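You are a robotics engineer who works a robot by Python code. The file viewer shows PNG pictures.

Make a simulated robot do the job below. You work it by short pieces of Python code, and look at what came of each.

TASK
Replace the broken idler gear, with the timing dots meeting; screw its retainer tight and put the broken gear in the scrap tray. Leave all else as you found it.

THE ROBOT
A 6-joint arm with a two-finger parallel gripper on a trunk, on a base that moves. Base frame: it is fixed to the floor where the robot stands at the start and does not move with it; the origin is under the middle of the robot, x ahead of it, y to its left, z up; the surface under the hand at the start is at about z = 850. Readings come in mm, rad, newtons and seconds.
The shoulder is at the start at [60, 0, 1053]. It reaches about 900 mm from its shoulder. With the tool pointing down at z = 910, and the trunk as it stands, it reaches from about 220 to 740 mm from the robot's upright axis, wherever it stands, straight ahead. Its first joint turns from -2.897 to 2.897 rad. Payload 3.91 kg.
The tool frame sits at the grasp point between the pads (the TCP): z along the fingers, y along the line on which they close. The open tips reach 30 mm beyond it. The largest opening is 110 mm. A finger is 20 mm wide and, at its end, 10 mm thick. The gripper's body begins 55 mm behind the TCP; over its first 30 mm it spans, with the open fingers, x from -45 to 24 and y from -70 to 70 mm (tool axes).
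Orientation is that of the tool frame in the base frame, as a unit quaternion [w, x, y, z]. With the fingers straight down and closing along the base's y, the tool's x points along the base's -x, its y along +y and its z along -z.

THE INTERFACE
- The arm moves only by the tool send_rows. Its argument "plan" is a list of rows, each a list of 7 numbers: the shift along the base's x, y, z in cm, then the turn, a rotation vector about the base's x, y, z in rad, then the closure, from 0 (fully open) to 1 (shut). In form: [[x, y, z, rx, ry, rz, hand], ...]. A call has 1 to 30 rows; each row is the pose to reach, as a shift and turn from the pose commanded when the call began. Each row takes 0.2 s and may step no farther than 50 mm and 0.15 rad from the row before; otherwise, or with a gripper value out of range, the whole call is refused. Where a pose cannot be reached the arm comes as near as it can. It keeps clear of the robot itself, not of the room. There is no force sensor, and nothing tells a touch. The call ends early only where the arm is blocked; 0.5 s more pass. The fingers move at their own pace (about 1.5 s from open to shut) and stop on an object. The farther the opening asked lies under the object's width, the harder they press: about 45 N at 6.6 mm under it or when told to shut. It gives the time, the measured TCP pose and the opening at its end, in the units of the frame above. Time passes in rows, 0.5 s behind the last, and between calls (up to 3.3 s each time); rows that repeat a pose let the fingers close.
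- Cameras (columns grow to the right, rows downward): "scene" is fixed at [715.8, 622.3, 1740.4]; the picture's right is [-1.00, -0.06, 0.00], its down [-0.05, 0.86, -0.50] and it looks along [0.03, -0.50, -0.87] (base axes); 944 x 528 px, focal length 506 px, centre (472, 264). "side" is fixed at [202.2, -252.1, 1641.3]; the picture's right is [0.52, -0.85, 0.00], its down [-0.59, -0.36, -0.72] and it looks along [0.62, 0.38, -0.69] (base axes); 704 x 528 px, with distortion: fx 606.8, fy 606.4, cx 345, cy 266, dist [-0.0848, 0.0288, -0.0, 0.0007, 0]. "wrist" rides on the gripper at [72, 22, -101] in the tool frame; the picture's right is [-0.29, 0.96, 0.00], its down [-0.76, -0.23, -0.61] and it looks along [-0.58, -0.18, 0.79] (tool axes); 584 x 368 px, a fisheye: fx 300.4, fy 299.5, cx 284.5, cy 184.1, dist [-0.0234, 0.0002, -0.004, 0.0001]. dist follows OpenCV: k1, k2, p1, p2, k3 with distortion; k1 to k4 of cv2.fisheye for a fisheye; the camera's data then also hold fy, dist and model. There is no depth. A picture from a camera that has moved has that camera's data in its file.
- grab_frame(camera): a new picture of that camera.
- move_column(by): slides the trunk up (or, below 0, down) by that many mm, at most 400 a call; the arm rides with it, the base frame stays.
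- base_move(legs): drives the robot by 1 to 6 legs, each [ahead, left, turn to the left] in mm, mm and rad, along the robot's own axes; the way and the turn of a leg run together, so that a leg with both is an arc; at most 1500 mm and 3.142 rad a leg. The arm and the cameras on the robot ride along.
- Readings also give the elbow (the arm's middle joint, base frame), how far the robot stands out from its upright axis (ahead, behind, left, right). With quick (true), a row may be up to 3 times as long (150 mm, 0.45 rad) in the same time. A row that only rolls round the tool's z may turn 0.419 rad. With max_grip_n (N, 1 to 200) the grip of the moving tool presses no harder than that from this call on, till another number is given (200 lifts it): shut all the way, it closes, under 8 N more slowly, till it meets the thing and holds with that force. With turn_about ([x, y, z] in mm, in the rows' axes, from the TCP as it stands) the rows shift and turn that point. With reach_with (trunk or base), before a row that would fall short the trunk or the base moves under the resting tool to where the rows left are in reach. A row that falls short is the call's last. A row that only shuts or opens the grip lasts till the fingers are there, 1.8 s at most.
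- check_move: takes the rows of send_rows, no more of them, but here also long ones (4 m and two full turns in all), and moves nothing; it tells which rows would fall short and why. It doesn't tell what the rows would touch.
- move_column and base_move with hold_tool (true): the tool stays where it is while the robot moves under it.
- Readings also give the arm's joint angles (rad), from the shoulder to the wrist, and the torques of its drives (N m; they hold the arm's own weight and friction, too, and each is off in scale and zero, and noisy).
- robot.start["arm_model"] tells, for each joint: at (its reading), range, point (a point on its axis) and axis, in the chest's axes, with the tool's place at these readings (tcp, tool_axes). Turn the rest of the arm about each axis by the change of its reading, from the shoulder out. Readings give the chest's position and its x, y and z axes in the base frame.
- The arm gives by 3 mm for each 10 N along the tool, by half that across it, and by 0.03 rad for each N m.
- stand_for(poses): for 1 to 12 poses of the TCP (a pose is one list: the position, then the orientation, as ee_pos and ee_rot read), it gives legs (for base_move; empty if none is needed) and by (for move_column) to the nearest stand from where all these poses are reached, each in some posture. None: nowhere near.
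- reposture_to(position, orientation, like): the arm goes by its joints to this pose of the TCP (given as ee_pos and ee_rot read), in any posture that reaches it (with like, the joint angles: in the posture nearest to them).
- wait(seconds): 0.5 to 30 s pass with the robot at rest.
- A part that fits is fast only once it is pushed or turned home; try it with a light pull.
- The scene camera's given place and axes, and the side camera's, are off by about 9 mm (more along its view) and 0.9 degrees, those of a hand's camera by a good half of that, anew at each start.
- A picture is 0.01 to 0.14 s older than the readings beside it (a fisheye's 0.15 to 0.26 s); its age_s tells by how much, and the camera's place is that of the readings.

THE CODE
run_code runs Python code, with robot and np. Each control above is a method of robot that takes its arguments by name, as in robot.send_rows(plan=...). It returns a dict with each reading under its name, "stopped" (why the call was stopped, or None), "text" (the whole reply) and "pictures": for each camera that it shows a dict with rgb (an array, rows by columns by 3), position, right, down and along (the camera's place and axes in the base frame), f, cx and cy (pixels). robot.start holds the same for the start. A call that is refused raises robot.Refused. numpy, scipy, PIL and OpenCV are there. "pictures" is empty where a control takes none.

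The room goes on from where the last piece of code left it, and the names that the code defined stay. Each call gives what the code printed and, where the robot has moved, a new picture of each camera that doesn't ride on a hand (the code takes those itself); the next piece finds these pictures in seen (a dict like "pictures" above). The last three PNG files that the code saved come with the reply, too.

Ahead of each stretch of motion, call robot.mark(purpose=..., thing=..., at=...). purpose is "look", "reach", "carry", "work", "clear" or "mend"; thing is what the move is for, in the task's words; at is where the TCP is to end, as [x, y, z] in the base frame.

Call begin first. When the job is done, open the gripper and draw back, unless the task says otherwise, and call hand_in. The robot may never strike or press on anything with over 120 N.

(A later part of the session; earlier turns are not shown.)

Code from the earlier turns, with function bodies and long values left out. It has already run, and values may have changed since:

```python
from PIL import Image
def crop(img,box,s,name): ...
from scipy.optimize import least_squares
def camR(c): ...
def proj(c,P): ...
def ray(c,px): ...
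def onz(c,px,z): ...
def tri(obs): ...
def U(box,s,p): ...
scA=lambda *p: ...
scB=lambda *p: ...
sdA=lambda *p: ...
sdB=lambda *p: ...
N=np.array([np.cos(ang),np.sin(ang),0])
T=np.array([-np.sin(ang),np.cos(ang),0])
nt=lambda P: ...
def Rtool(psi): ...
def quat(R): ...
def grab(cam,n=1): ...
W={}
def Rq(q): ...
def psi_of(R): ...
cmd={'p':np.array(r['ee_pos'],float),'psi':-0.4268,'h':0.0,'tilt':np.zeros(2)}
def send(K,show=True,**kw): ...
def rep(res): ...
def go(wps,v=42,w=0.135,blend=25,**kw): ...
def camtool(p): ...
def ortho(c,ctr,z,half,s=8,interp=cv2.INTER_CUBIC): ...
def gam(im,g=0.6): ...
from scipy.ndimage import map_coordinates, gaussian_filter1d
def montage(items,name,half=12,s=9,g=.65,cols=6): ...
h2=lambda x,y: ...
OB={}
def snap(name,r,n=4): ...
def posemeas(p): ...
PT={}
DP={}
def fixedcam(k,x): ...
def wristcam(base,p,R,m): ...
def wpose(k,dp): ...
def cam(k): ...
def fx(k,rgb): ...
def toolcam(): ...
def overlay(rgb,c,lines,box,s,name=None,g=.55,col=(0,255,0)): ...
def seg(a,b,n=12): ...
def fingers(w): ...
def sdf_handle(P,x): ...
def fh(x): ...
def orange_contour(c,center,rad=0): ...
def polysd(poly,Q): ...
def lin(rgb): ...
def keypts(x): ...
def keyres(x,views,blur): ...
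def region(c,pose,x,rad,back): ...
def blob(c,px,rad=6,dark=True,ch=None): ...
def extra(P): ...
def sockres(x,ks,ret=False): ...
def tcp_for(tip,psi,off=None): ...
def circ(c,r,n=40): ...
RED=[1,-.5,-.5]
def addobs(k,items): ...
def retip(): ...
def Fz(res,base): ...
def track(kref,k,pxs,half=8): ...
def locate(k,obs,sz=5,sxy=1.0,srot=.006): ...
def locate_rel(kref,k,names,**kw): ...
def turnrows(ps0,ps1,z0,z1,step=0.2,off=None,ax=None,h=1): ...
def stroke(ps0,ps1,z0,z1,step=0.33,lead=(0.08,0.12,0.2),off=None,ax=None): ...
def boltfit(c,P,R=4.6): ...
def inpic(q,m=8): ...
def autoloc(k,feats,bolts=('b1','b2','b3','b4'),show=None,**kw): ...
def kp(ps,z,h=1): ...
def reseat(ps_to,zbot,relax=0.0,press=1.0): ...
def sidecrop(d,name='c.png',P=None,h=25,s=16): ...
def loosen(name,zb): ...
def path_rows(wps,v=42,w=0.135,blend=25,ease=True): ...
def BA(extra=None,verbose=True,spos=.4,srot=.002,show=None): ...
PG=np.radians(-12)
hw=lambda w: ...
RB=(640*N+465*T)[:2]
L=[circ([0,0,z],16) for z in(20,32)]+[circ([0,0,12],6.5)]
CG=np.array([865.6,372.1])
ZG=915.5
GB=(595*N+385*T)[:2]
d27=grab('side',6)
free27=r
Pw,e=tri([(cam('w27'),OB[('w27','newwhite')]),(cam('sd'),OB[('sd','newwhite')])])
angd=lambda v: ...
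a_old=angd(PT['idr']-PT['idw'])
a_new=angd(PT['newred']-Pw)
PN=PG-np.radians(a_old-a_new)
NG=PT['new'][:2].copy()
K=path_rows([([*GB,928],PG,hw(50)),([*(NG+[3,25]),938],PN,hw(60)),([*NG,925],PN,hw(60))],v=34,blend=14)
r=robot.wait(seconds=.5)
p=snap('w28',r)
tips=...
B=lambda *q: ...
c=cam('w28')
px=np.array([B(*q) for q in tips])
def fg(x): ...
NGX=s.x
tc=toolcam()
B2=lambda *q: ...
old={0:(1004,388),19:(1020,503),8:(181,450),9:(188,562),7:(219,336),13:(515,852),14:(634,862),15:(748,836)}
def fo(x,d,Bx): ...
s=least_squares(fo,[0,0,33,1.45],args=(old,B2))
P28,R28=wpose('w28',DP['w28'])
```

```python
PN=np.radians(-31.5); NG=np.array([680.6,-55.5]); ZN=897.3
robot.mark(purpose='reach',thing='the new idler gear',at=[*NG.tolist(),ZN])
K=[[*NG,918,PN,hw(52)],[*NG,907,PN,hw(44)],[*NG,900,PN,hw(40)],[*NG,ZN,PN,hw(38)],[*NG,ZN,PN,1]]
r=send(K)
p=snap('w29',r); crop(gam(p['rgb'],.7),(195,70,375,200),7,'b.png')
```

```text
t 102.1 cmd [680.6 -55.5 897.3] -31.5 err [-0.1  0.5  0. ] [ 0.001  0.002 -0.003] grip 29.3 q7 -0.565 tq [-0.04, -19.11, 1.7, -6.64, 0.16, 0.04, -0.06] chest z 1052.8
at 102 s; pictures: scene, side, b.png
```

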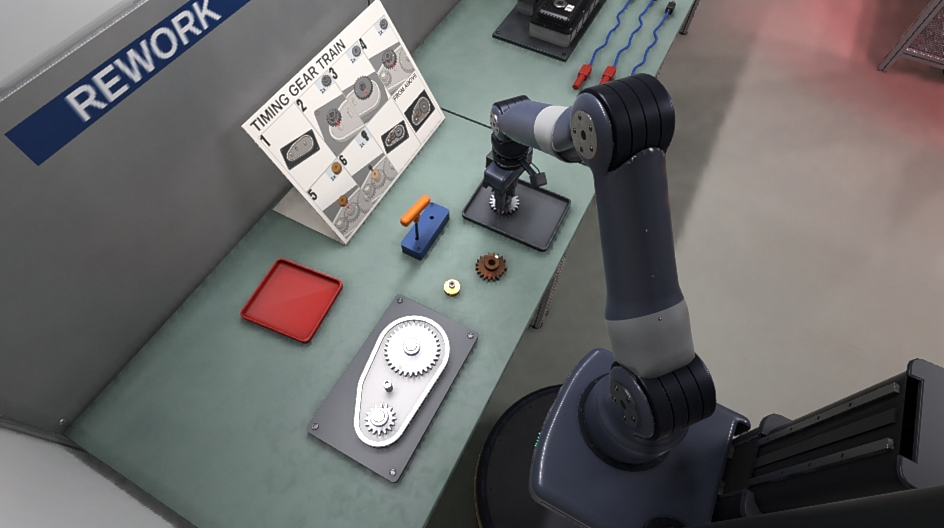

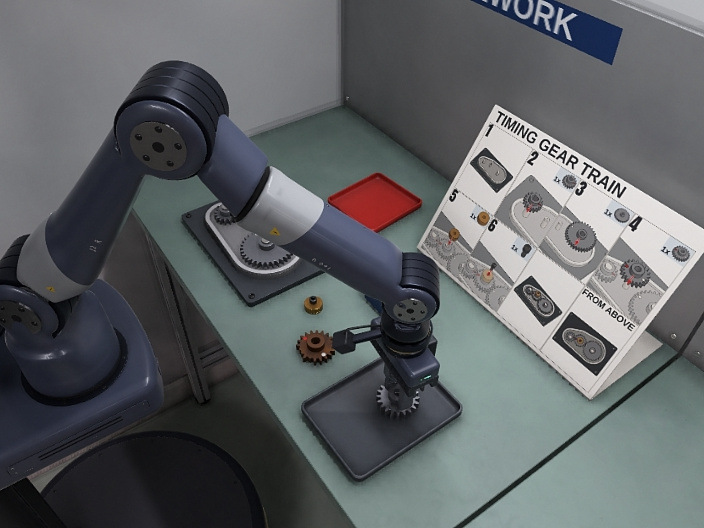

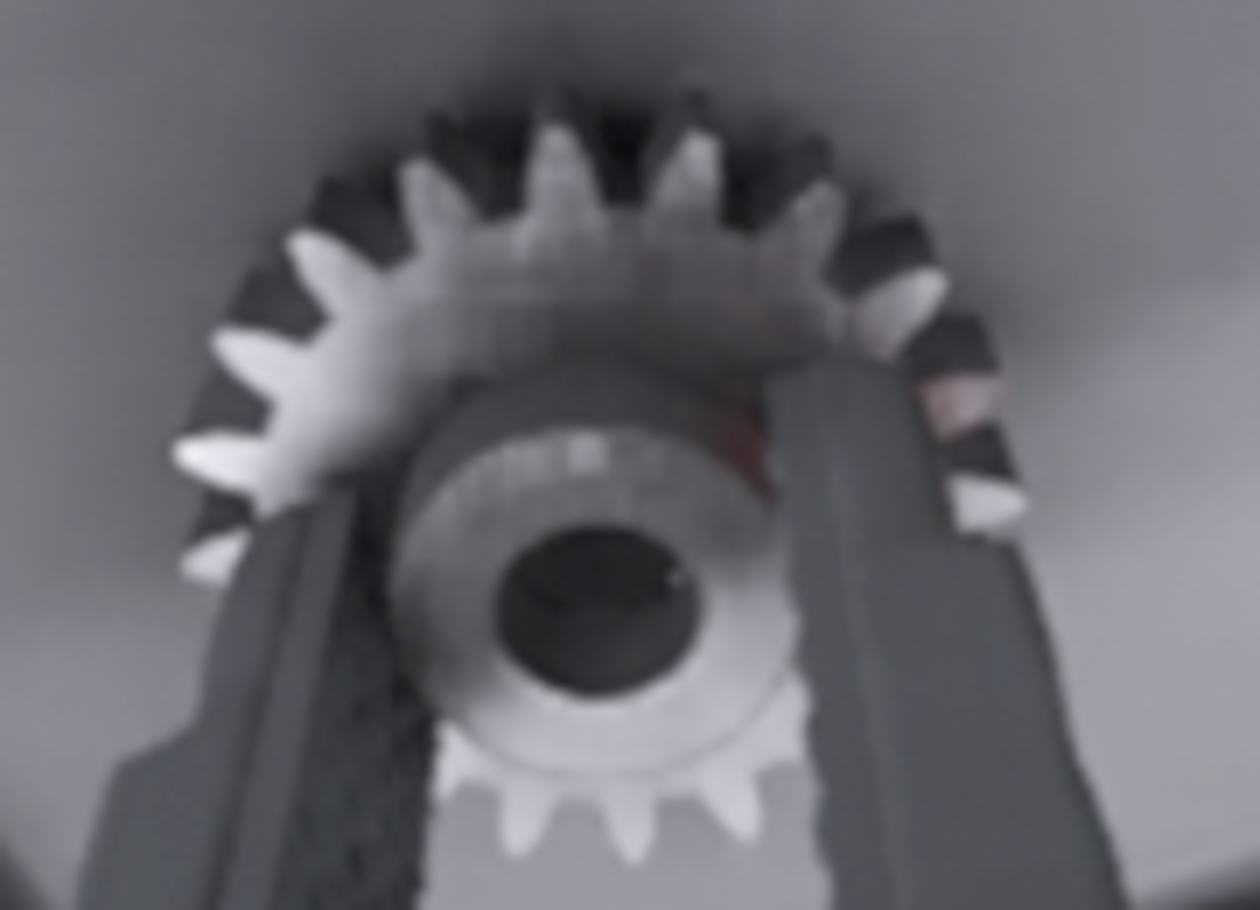

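```python
robot.mark(purpose='carry',thing='the new idler gear',at=[*CG.tolist(),ZG+33])
K=path_rows([([*NG,935],PN,1),([725,60,962],PN+.1,1),([*(CG-[3,7]),962],PG,1),([*CG,ZG+33],PG,1)],v=38,blend=16)
r=send(K); r=robot.wait(seconds=.5); rep(r); freeN=r
p=snap('w30',r); crop(p['rgb'],(0,0,584,368),2,'a.png'); d30=grab('side',6); sidecrop(d30,h=30,s=14)
crop(gam(p['rgb'],.7),(195,70,375,200),7,'b.png')
px0=np.array([h2(*q) for q in[(132,96),(248,408),(839,372),(676,202),(316,285),(741,196),(52,478),(232,172),(760,115)]])
print((track('w26','w30',px0)-px0).round(2))
```

```text
t 106.4 cmd [865.6 372.1 948.5] -12.0 err [ 0.4  1.3 -0.4] [ 0.002 -0.    -0.003] grip 29.3 q7 0.143 tq [0.47, -14.9, 1.7, -6.58, 0.12, 0.0, -0.15] chest z 1053.0
t 106.9 cmd [865.6 372.1 948.5] -12.0 err [ 1.1  1.3 -0.5] [ 0.002 -0.    -0.003] grip 29.3 q7 0.143 tq [-0.04, -15.14, 1.74, -6.77, 0.14, 0.05, -0.11] chest z 1053.0
[[ 0.37  0.11]
 [ 0.57 -0.24]
 [-0.14 -1.98]
 [ 0.12 -1.84]
 [ 1.68 -0.42]
 [ 1.63 -2.47]
 [ 0.32  0.91]
 [ 0.76 -0.36]
 [-0.47 -1.42]]
at 107 s; pictures: scene, side, a.png, c.png, b.png
```

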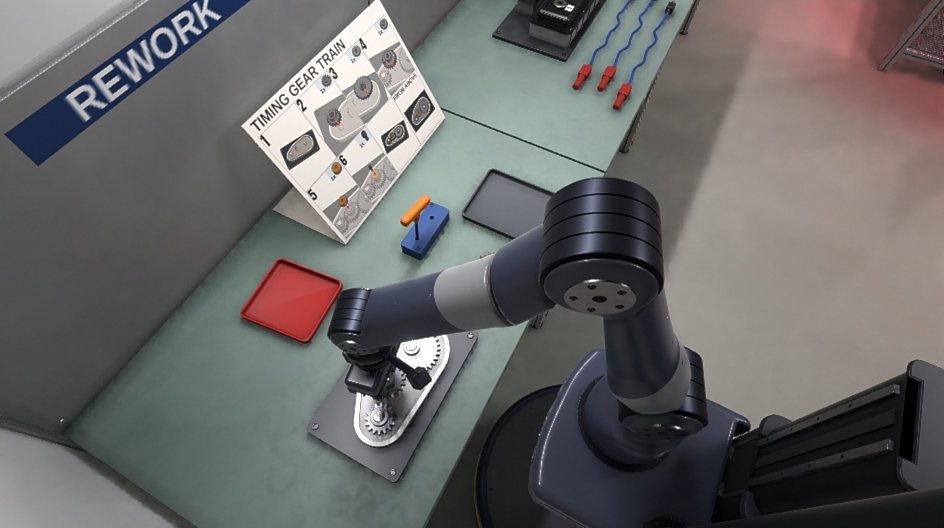

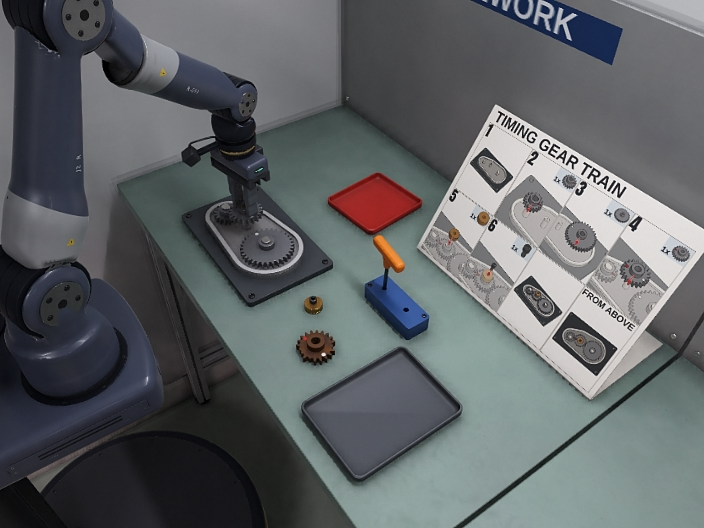

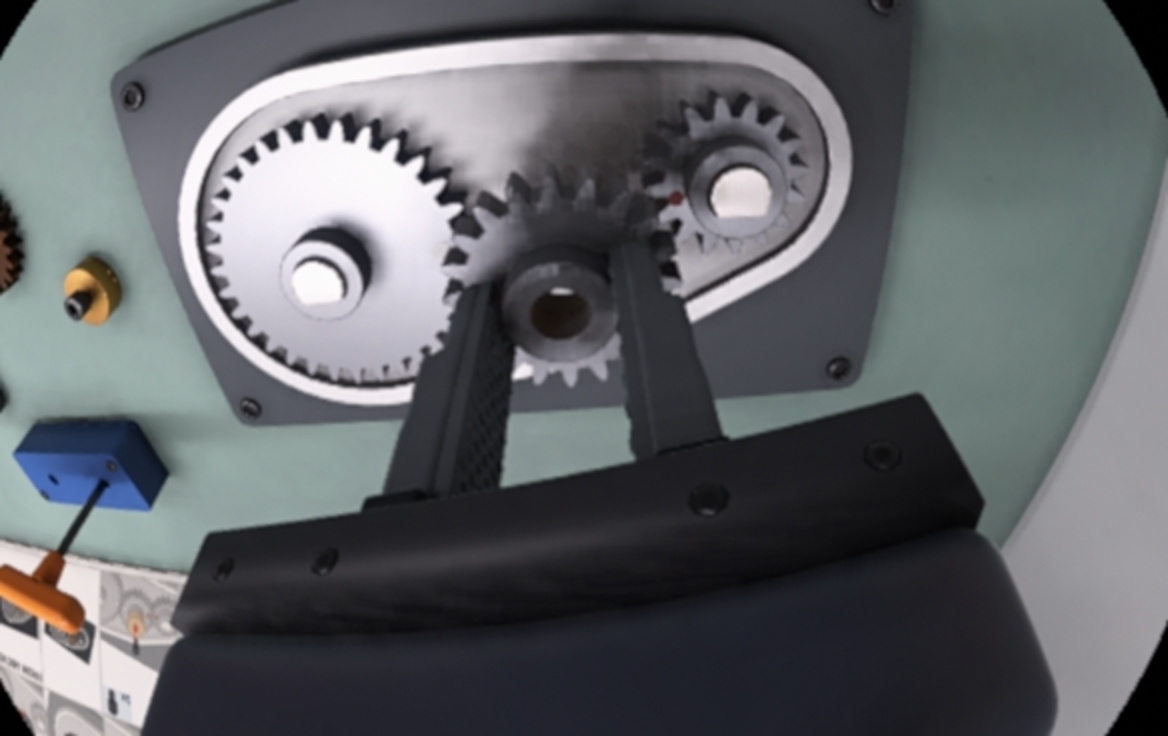

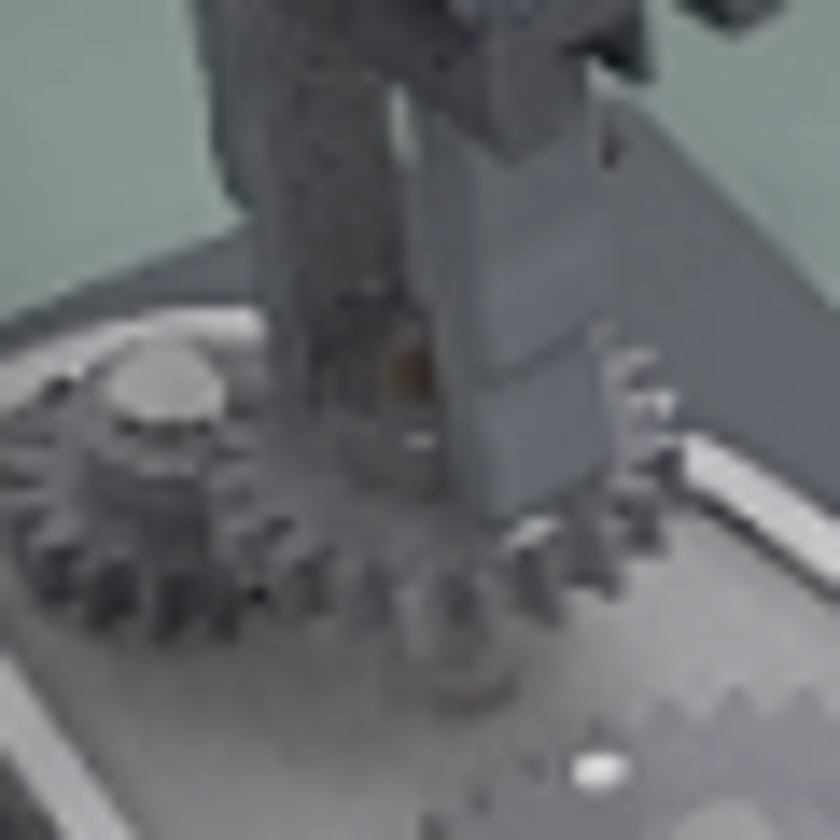

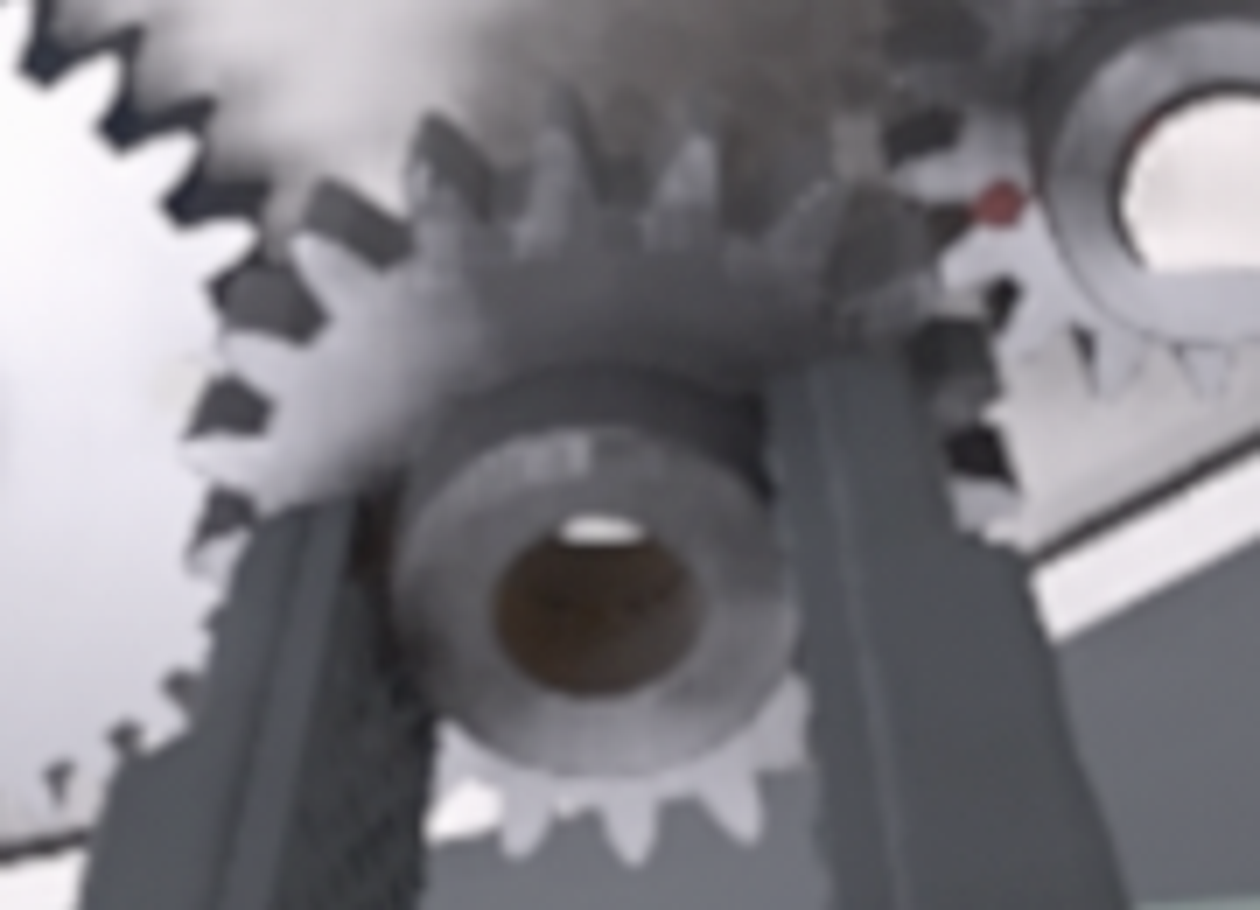

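```python
def pick_locate(k,items,**kw):
    return locate(k,[(PT[n],np.array(px,float),s) for n,px,s in items],**kw)
P25,R25=pick_locate('w25',[('b2',h2(79,120),.5),('b1',h2(222,454),.5),('b3',h2(933,11),.6),('smr',B2(1060,365),.25),('bigw',B2(100,573),.3),('hole',h2(30,513),.3)],sz=1)
P26,R26=pick_locate('w26',[('b2',h2(132,96),.5),('b1',h2(248,408),.5),('b4',h2(839,372),.5),('smr',B2(1000,215),.25),('hole',h2(52,478),.3),('h2',h2(111,465),.4)],sz=1)
P30,R30=locate_rel('w26','w30',['b2','b1','b4','smr','hole','h2'],sz=1)
print('shaft top seen in w25',onz(cam('w25'),B2(595,633),897).round(2))
for n,(P,R) in dict(w25=(P25,R25),w26=(P26,R26),w30=(P30,R30)).items(): print(n,(P+R.apply([0,0,45])).round(2),(P+R.apply([0,0,22])).round(2),np.degrees(psi_of(R)).round(2))
new={8:(176,455),9:(181,568),13:(515,857),14:(634,862),15:(748,840),19:(1025,503),1:(944,278),3:(703,130),4:(556,122),5:(410,157),6:(290,236),7:(213,338)}
for d in(old,new):
    s=least_squares(lambda x:np.r_[fo(x,d,B2),(x[2]-33)*10],[0,0,33,1.45]); print(s.x.round(2),np.degrees(s.x[3]))
print('bore centre px old/new',B2(598,608),B2(599,612), onz({**tc},B2(599,612),21.7).round(2))
```

```text
w25 dp [-0.09 -0.1   0.07] [-0.2  3.3 -1.1] rms px 0.17
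w26 dp [-0.82 -0.28 -1.  ] [-0.8  3.5 -1.2] rms px 0.34
w30 dp [-0.68 -1.01  0.14] [ 3.8  1.1 -5. ] rms px 0.11
shaft top seen in w25 [865.45 372.19 897.  ]
w25 [865.36 371.99 870.57] [865.44 372.   893.57] -12.06
w26 [864.62 371.79 902.51] [864.7  371.81 925.51] -12.07
w30 [864.87 371.26 903.64] [864.9  371.17 926.64] -12.28
[-0.07  0.33 33.03  1.47] 83.9503456565659
[-0.12  0.19 33.01  1.46] 83.65201433655118
bore centre px old/new [280.         156.42857143] [280.14285714 157.        ] [-0.26  0.34 21.7 ]
at 107 s; pictures: none, as the robot has not moved
```

```python
CI=CG+[0.1,0.65]
robot.mark(purpose='carry',thing='the new idler gear onto its shaft',at=[*CI.tolist(),ZG])
def ok(r,base,lim=7): 
    F=Fz(r,base); e=r['ee_pos'][2]-cmd['p'][2]; print('F',F,'dz',round(e,1)); return (F[0]+F[1])/2<lim and e<2.3
r=send([[*CI,z,PG,1] for z in(946,943,940,937)])
if ok(r,freeN):
    r=send([[*CI,z,PG,1] for z in(933,929,926,923)])
    if ok(r,freeN):
        r=send([[*CI,z,PG,1] for z in(919.5,916.8,915.4,915.1)]); ok(r,freeN)
p=snap('w31',r); crop(p['rgb'],(0,0,584,368),2,'a.png'); sidecrop(grab('side',4),h=30,s=14)
crop(gam(p['rgb'],.7),(195,70,375,200),7,'b.png')
```

```text
t 107.9 cmd [865.7 372.8 937. ] -12.0 err [-0.7  0.6 -1.2] [ 0.     0.002 -0.003] grip 29.3 q7 0.147 tq [-0.32, -15.42, 1.99, -7.74, 0.45, -0.14, -0.13] chest z 1053.0
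F (np.float64(-0.7), np.float64(-4.0)) dz -1.2
t 109.0 cmd [865.7 372.8 923. ] -12.0 err [ 0.1  0.9 -0.2] [ 0.004 -0.    -0.003] grip 29.3 q7 0.143 tq [-0.27, -15.84, 1.89, -6.46, 0.0, 0.03, -0.08] chest z 1053.0
F (np.float64(-1.7), np.float64(1.3)) dz -0.2
t 110.1 cmd [865.7 372.8 915.1] -12.0 err [ 0.6  1.4 -0.1] [ 0.002 -0.    -0.003] grip 29.3 q7 0.145 tq [0.64, -14.71, 1.95, -6.21, 0.0, 0.26, -0.15] chest z 1053.0
F (np.float64(1.1), np.float64(2.4)) dz -0.1
at 110 s; pictures: scene, side, a.png, c.png, b.png
```

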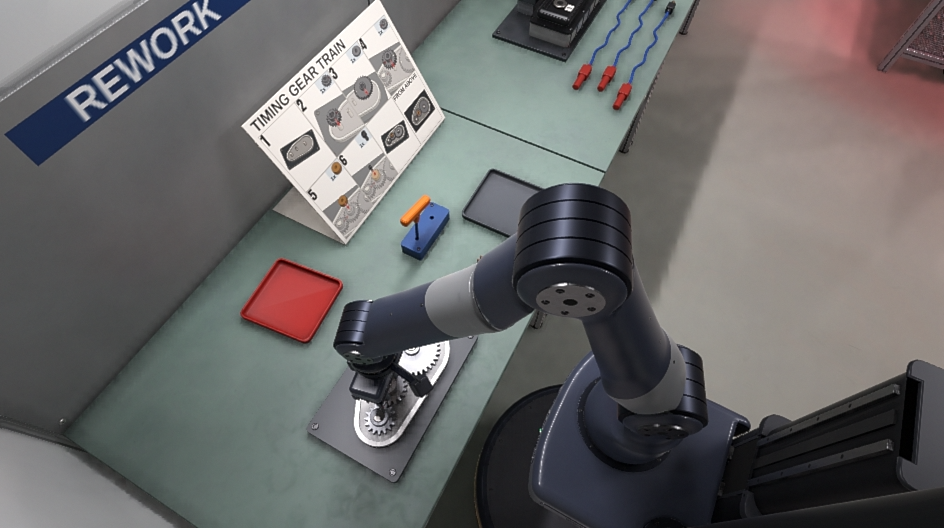

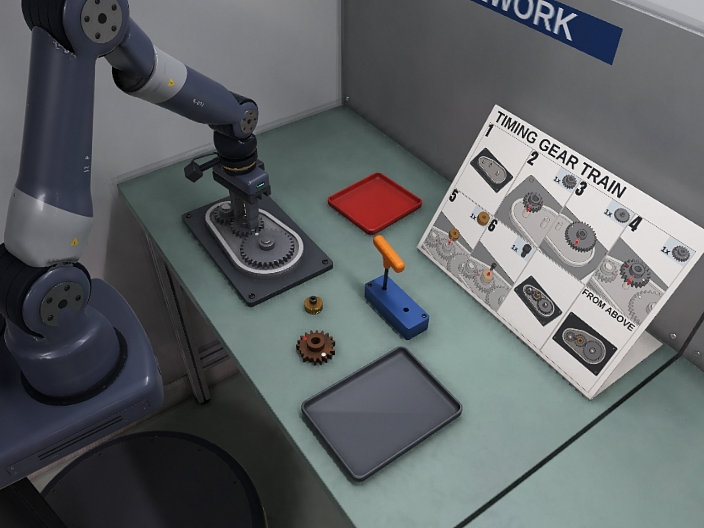

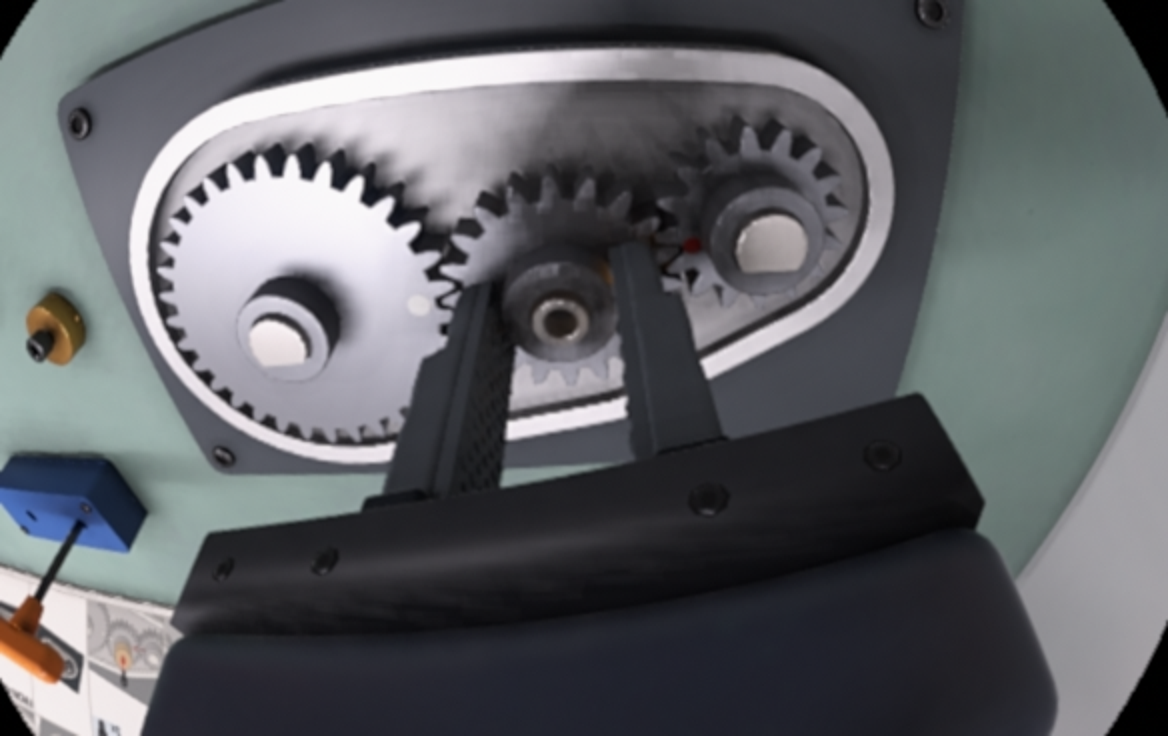

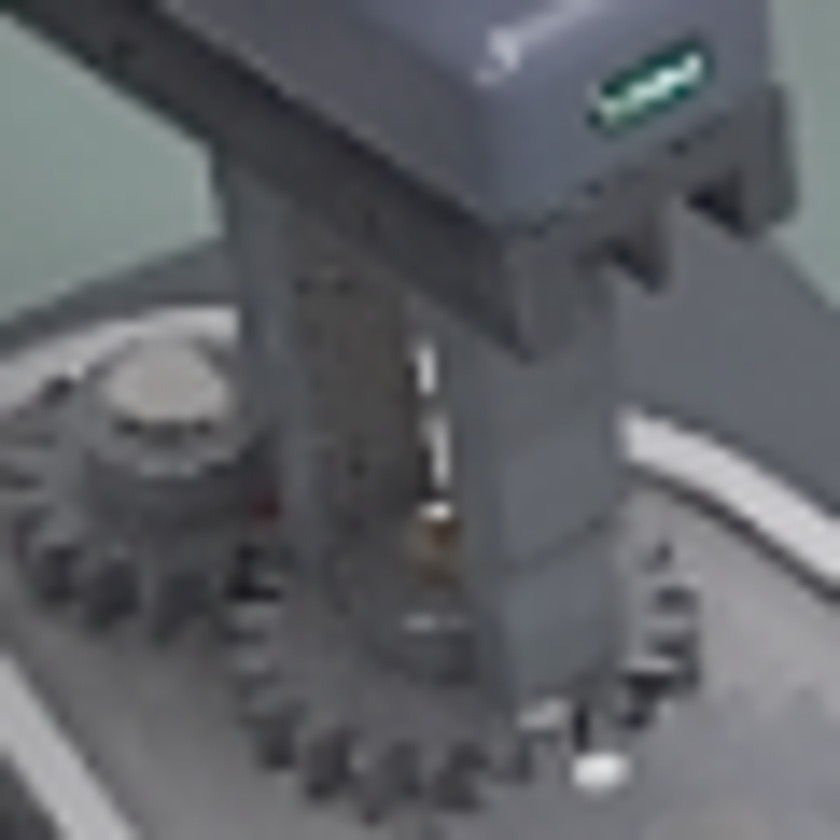

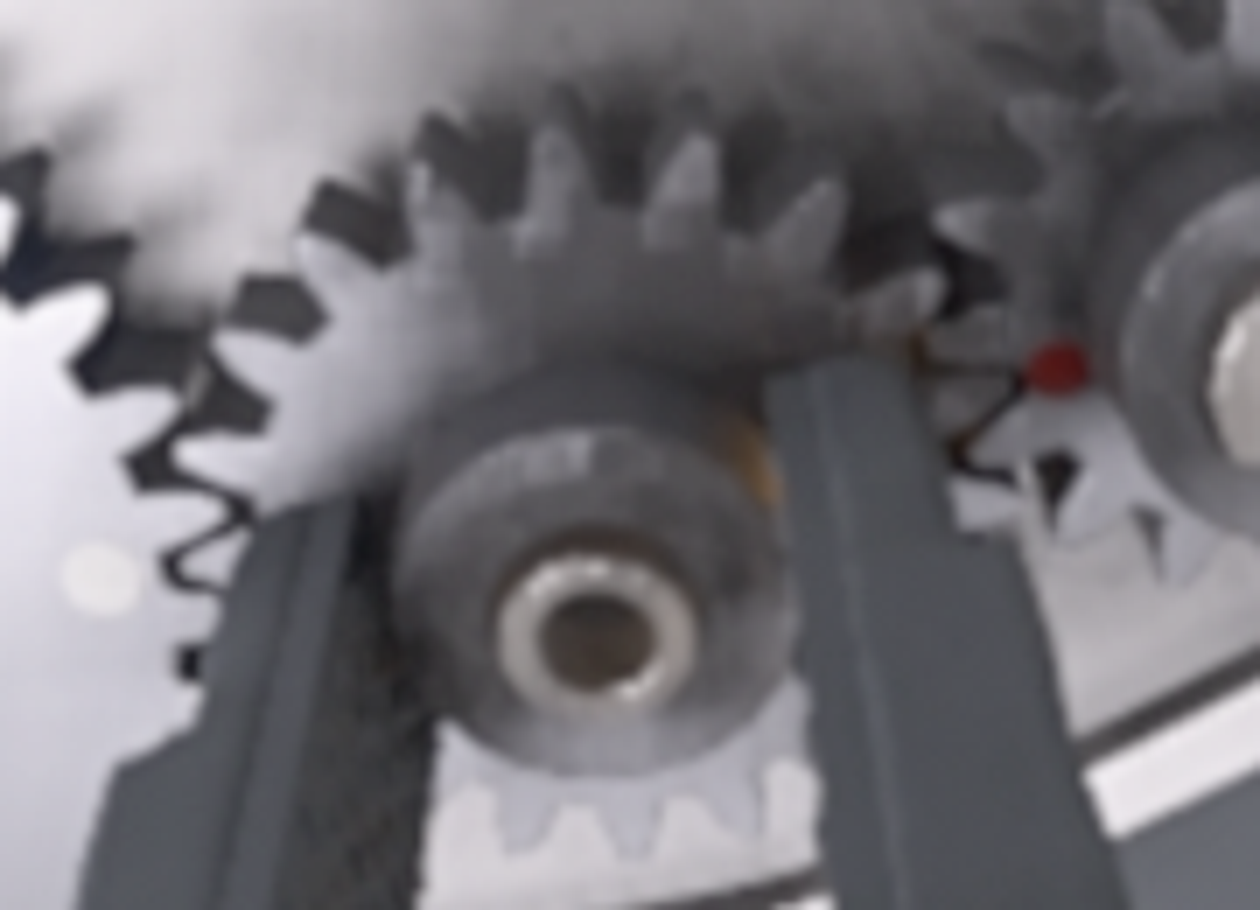

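```python
robot.mark(purpose='clear',thing='the new idler gear',at=[*CI.tolist(),ZG])
r=send([[*CI,915.1,PG,hw(42)]],show=False)
robot.mark(purpose='reach',thing='the retainer',at=[*RB.tolist(),880.8])
K=path_rows([([*CI,950],PG,hw(43)),([*(RB+[14,32]),942],PG,hw(46)),([*RB,915],PG,hw(46)),([*RB,880.8],PG,hw(42))],v=36,blend=14)
r=send(np.vstack([K,np.r_[RB,880.8,PG,1]]))
p=snap('w32',r); tc=toolcam()
a=overlay(W['w21']['rgb'],tc,L,(235,105,330,200),7,g=.7); b=overlay(p['rgb'],tc,L,(235,105,330,200),7,g=.7)
Image.fromarray(np.hstack([np.array(a),np.array(b)])).save('a.png')
d32=grab('side',6); s32=grab('scene',6); sidecrop(d32,P=[865,372,885],h=30,s=14)
q=proj(cam('sc'),[865,372,885])[0].astype(int); crop(gam(s32['rgb'],2.0),(q[0]-35,q[1]-35,q[0]+35,q[1]+35),12,'b.png')
```

```text
t 113.6 cmd [774.7 160.4 880.8] -12.0 err [2.8 1.3 0.1] [0.    0.    0.001] grip 31.3 q7 -0.438 tq [0.31, -14.04, 1.97, -5.19, 0.04, -0.1, -0.15] chest z 1053.0
at 114 s; pictures: scene, side, a.png, c.png, b.png
```

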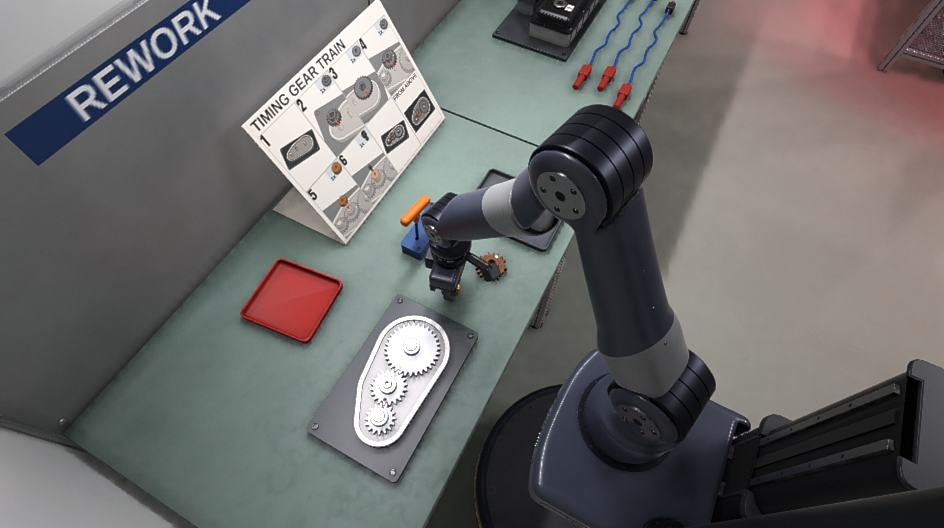

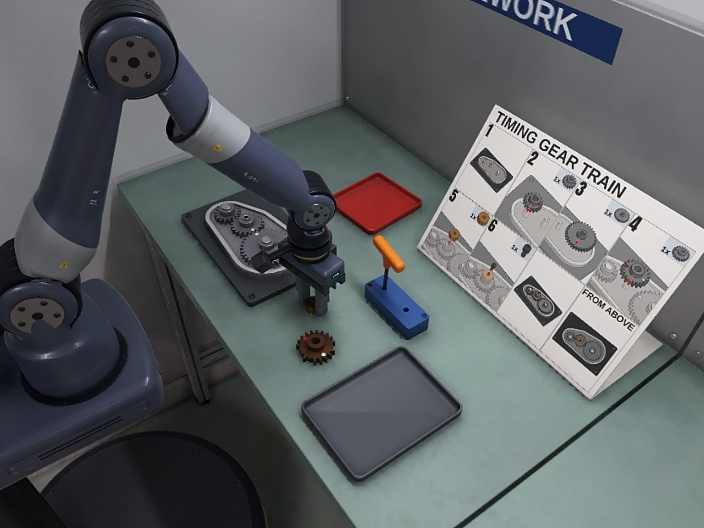

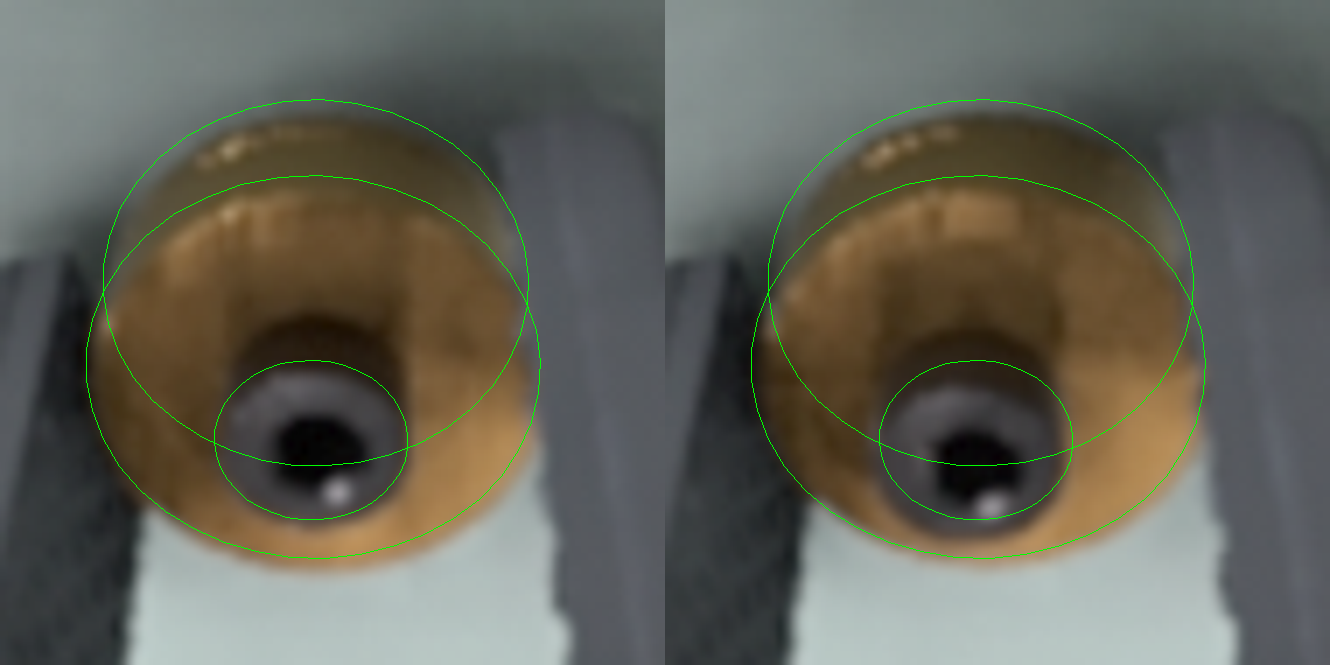

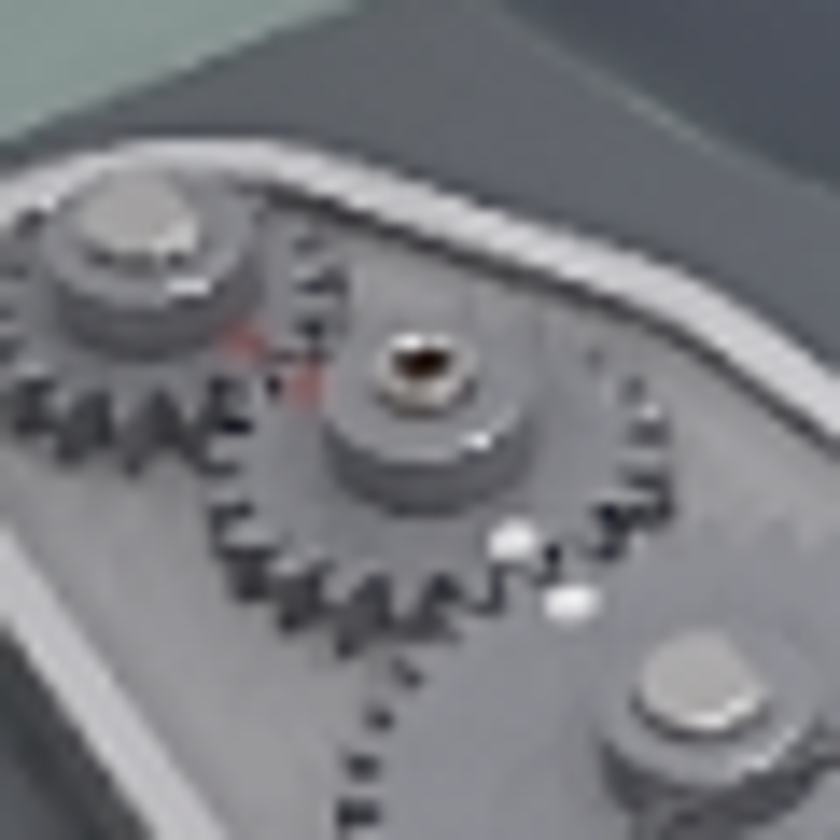

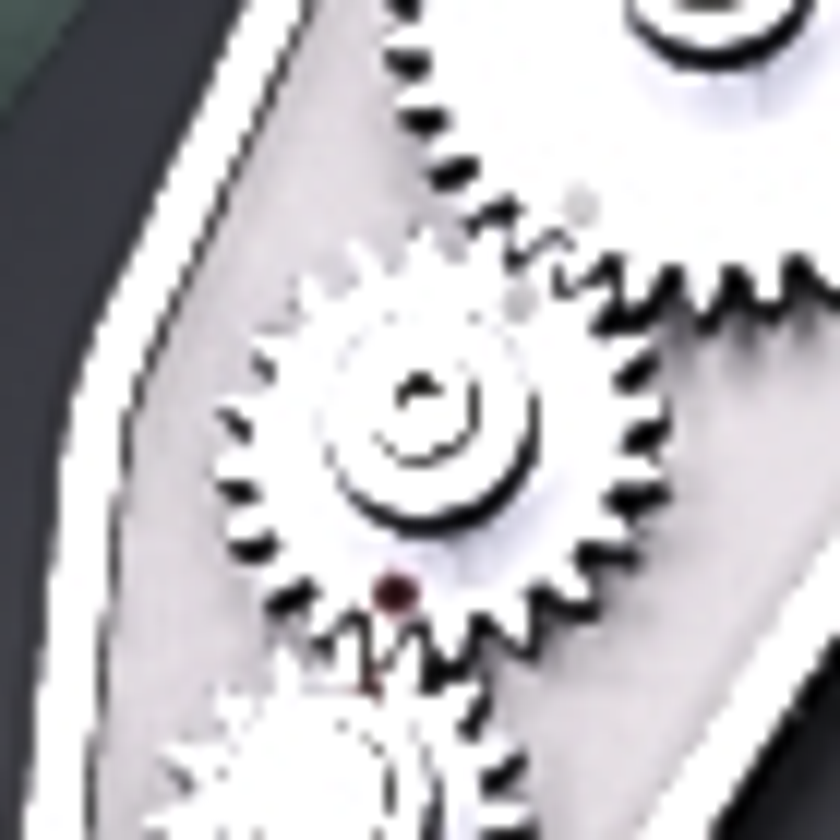

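```python
CR=np.array([865.3,372.6])
robot.mark(purpose='carry',thing='the retainer with its screw',at=[*CR.tolist(),938.0])
K=path_rows([([*(RB+[1,2]),935],PG,1),([*(CR-[20,48]),955],PG,1),([*CR,952],PG,1),([*CR,938],PG,1)],v=34,blend=14)
r=send(K); r=robot.wait(seconds=.5); rep(r); freeR2=r
p=snap('w33',r); crop(p['rgb'],(0,0,584,368),2,'a.png'); d33=grab('side',6); sidecrop(d33,h=30,s=14)
crop(gam(p['rgb'],.7),(195,70,375,200),7,'b.png')
```

```text
t 116.2 cmd [865.3 372.6 938. ] -12.0 err [ 0.4  1.5 -1.4] [0.    0.002 0.001] grip 31.2 q7 0.145 tq [0.21, -14.56, 2.24, -6.8, 0.15, 0.09, -0.16] chest z 1053.0
t 116.7 cmd [865.3 372.6 938. ] -12.0 err [ 0.4  1.3 -1.3] [0.    0.002 0.001] grip 31.2 q7 0.143 tq [-0.1, -14.73, 1.98, -6.36, 0.14, 0.1, -0.13] chest z 1053.0
at 117 s; pictures: scene, side, a.png, c.png, b.png
```

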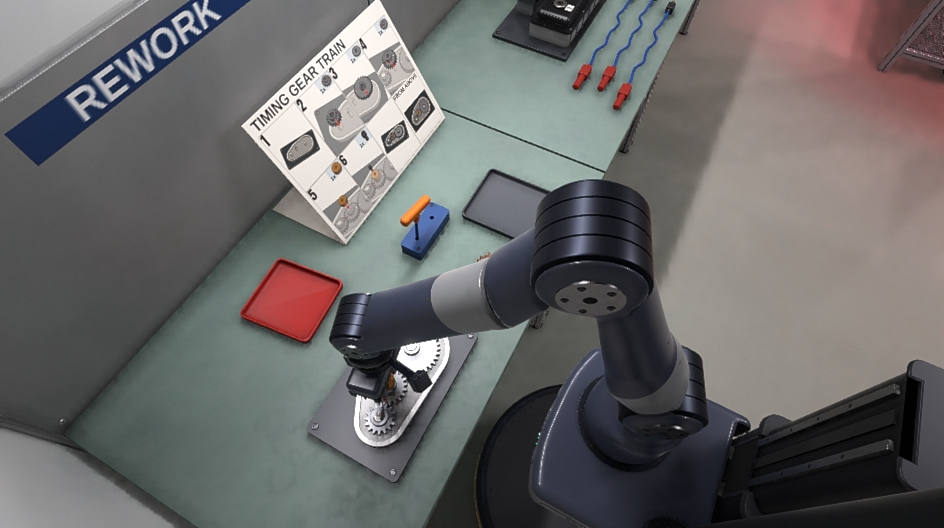

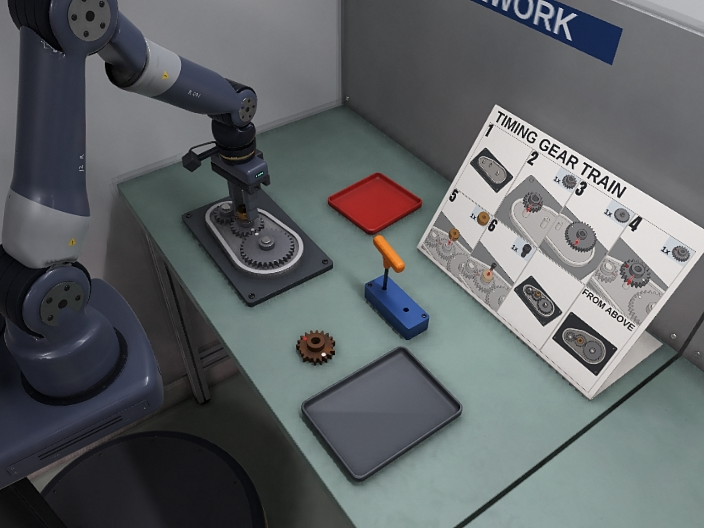

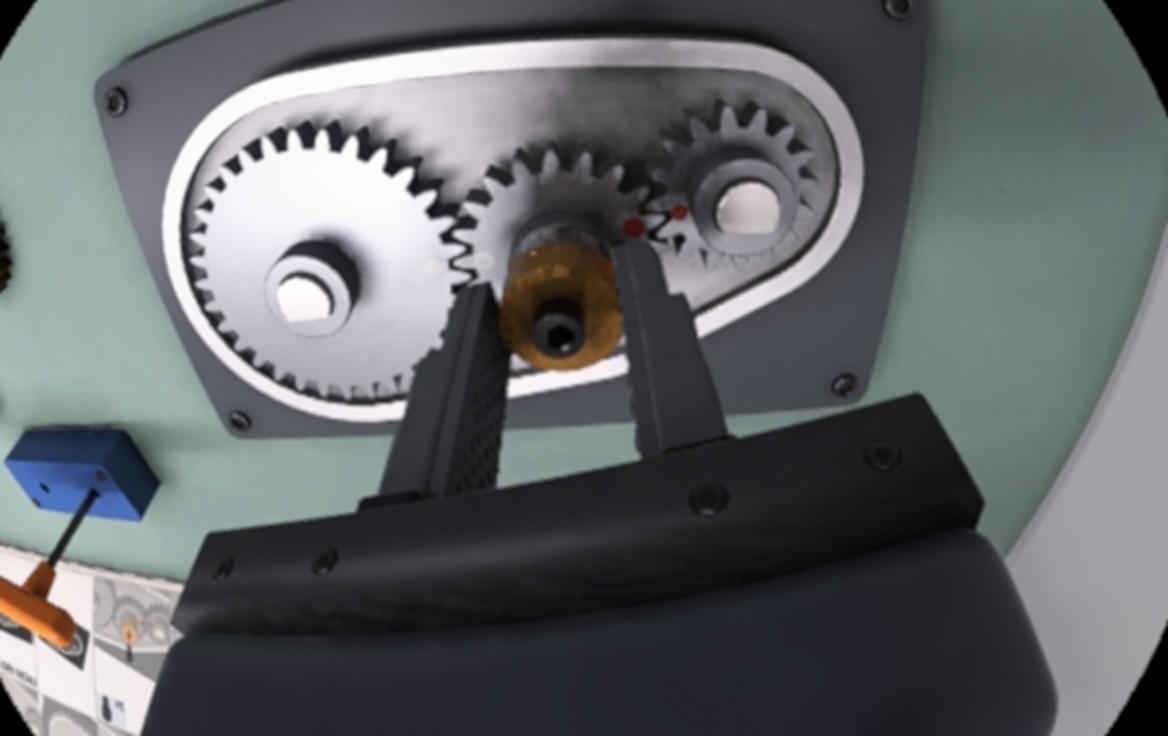

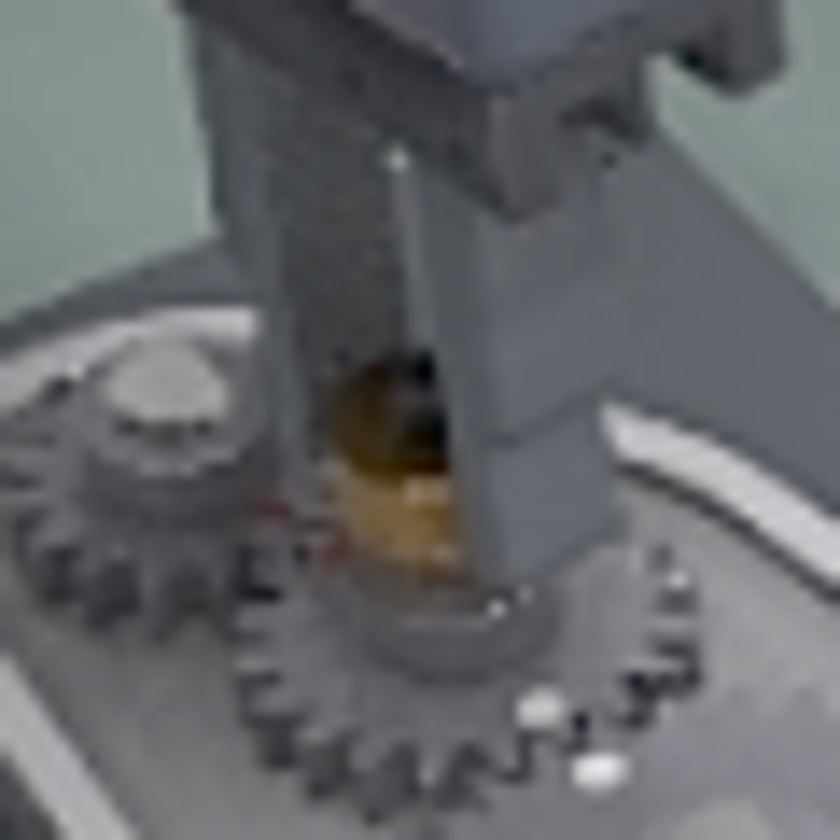

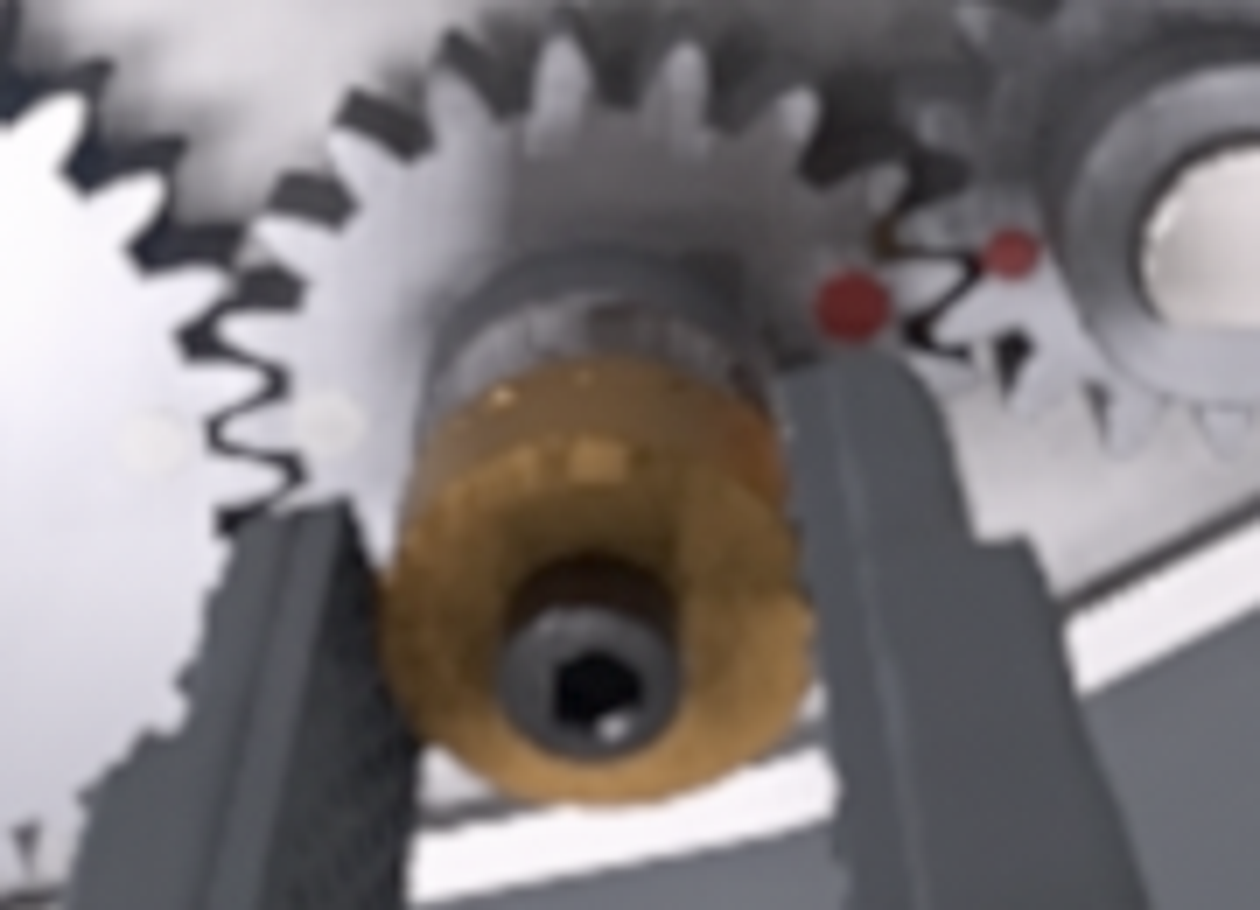

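```python
P33,R33=pick_locate('w33',[('b2',h2(116,101),.5),('b1',h2(239,421),.5),('b4',h2(844,384),.5),('smr',B2(1011,254),.25),('bigw',B2(150,443),.35),('hole',h2(44,487),.3),('h2',h2(102,476),.4)],sz=.5,sxy=.7)
P19,R19=wpose('w19',DP['w19']); SH=np.array([865.48,372.2])
off19=R19.inv().apply(np.r_[SH,897]-P19); print('retainer axis in the hand when taken off',off19.round(2))
print('now',(P33+R33.apply(off19)).round(2))
print('new dots',onz(cam('w33'),B2(853,306),882.75).round(2),PT['idr'].round(2),onz(cam('w33'),B2(328,427),882.75).round(2),PT['idw'].round(2))
def brassfit(k,z0):
    c=toolcam(); rgb=W[k]['rgb'].astype(float); im=(rgb[...,0]-rgb[...,2])/(rgb.sum(2)+10)
    a=np.radians(np.arange(140,215,4)); out=[]
    for t in a:
        rr=np.arange(13,19.5,.1); P=np.c_[rr*np.cos(t),rr*np.sin(t),np.full(len(rr),z0)]; q=proj(c,P)
        v=map_coordinates(im,[q[:,1],q[:,0]],order=3); g=np.gradient(gaussian_filter1d(v,2)); out.append(P[np.argmin(g),:2])
    out=np.array(out); s=least_squares(lambda x:np.linalg.norm(out-x,axis=1)-16,[0,0],loss='soft_l1',f_scale=.2); return s.x.round(2)
for k in('w19','w20','w21','w32','w33'): print(k,brassfit(k,19.5))
```

```text
w33 dp [ 0.05 -0.37 -0.28] [-0.8  1.8  0.9] rms px 0.39
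retainer axis in the hand when taken off [-0.9  -0.26 29.8 ]
now [866.13 371.77 907.92]
new dots [867.34 394.96 882.75] [867.54 395.21 882.75] [856.15 350.73 882.75] [855.99 350.88 882.76]
w19 [0.19 1.29]
w20 [-1.04 -0.1 ]
w21 [-0.55  0.27]
w32 [-0.06  0.33]
w33 [0.21 0.95]
at 117 s; pictures: none, as the robot has not moved
```

```python
CR2=np.array([864.85,372.8])
robot.mark(purpose='carry',thing='the retainer onto the shaft',at=[*CR2.tolist(),926.3])
r=send([[*CR2,z,PG,1] for z in(936,933.5,931,929,927.5,926.5,926.3,926.3)]); ok(r,freeR2)
p=snap('w34',r); d34=grab('side',6); sidecrop(d34,h=30,s=14)
M=Image.new('RGB',(1400,770))
for i,k in enumerate(['w19','w34']): M.paste(Image.fromarray(gam(W[k]['rgb'],.7)).crop((232,90,332,200)).resize((700,770),Image.BICUBIC),(i*700,0))
M.save('a.png')
P34,R34=locate_rel('w19','w34',['b2','b1','smr','hole','bigw'],sz=2); print(P34.round(2),P19.round(2),(P34+R34.apply(off19)).round(2))
```

```text
t 118.4 cmd [864.8 372.8 926.3] -12.0 err [1.2 1.3 1.9] [-0.002  0.     0.001] grip 31.2 q7 0.145 tq [-0.46, -13.0, 1.93, -4.89, 0.26, 0.12, -0.12] chest z 1053.1
F (np.float64(4.3), np.float64(6.2)) dz 1.9
w34 dp [-0.27 -0.67  2.13] [-1.3  0.8  1. ] rms px 0.17
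[864.58 372.13 928.43] [864.79 372.78 926.8 ] [865.39 371.65 898.63]
at 118 s; pictures: scene, side, c.png, a.png
```

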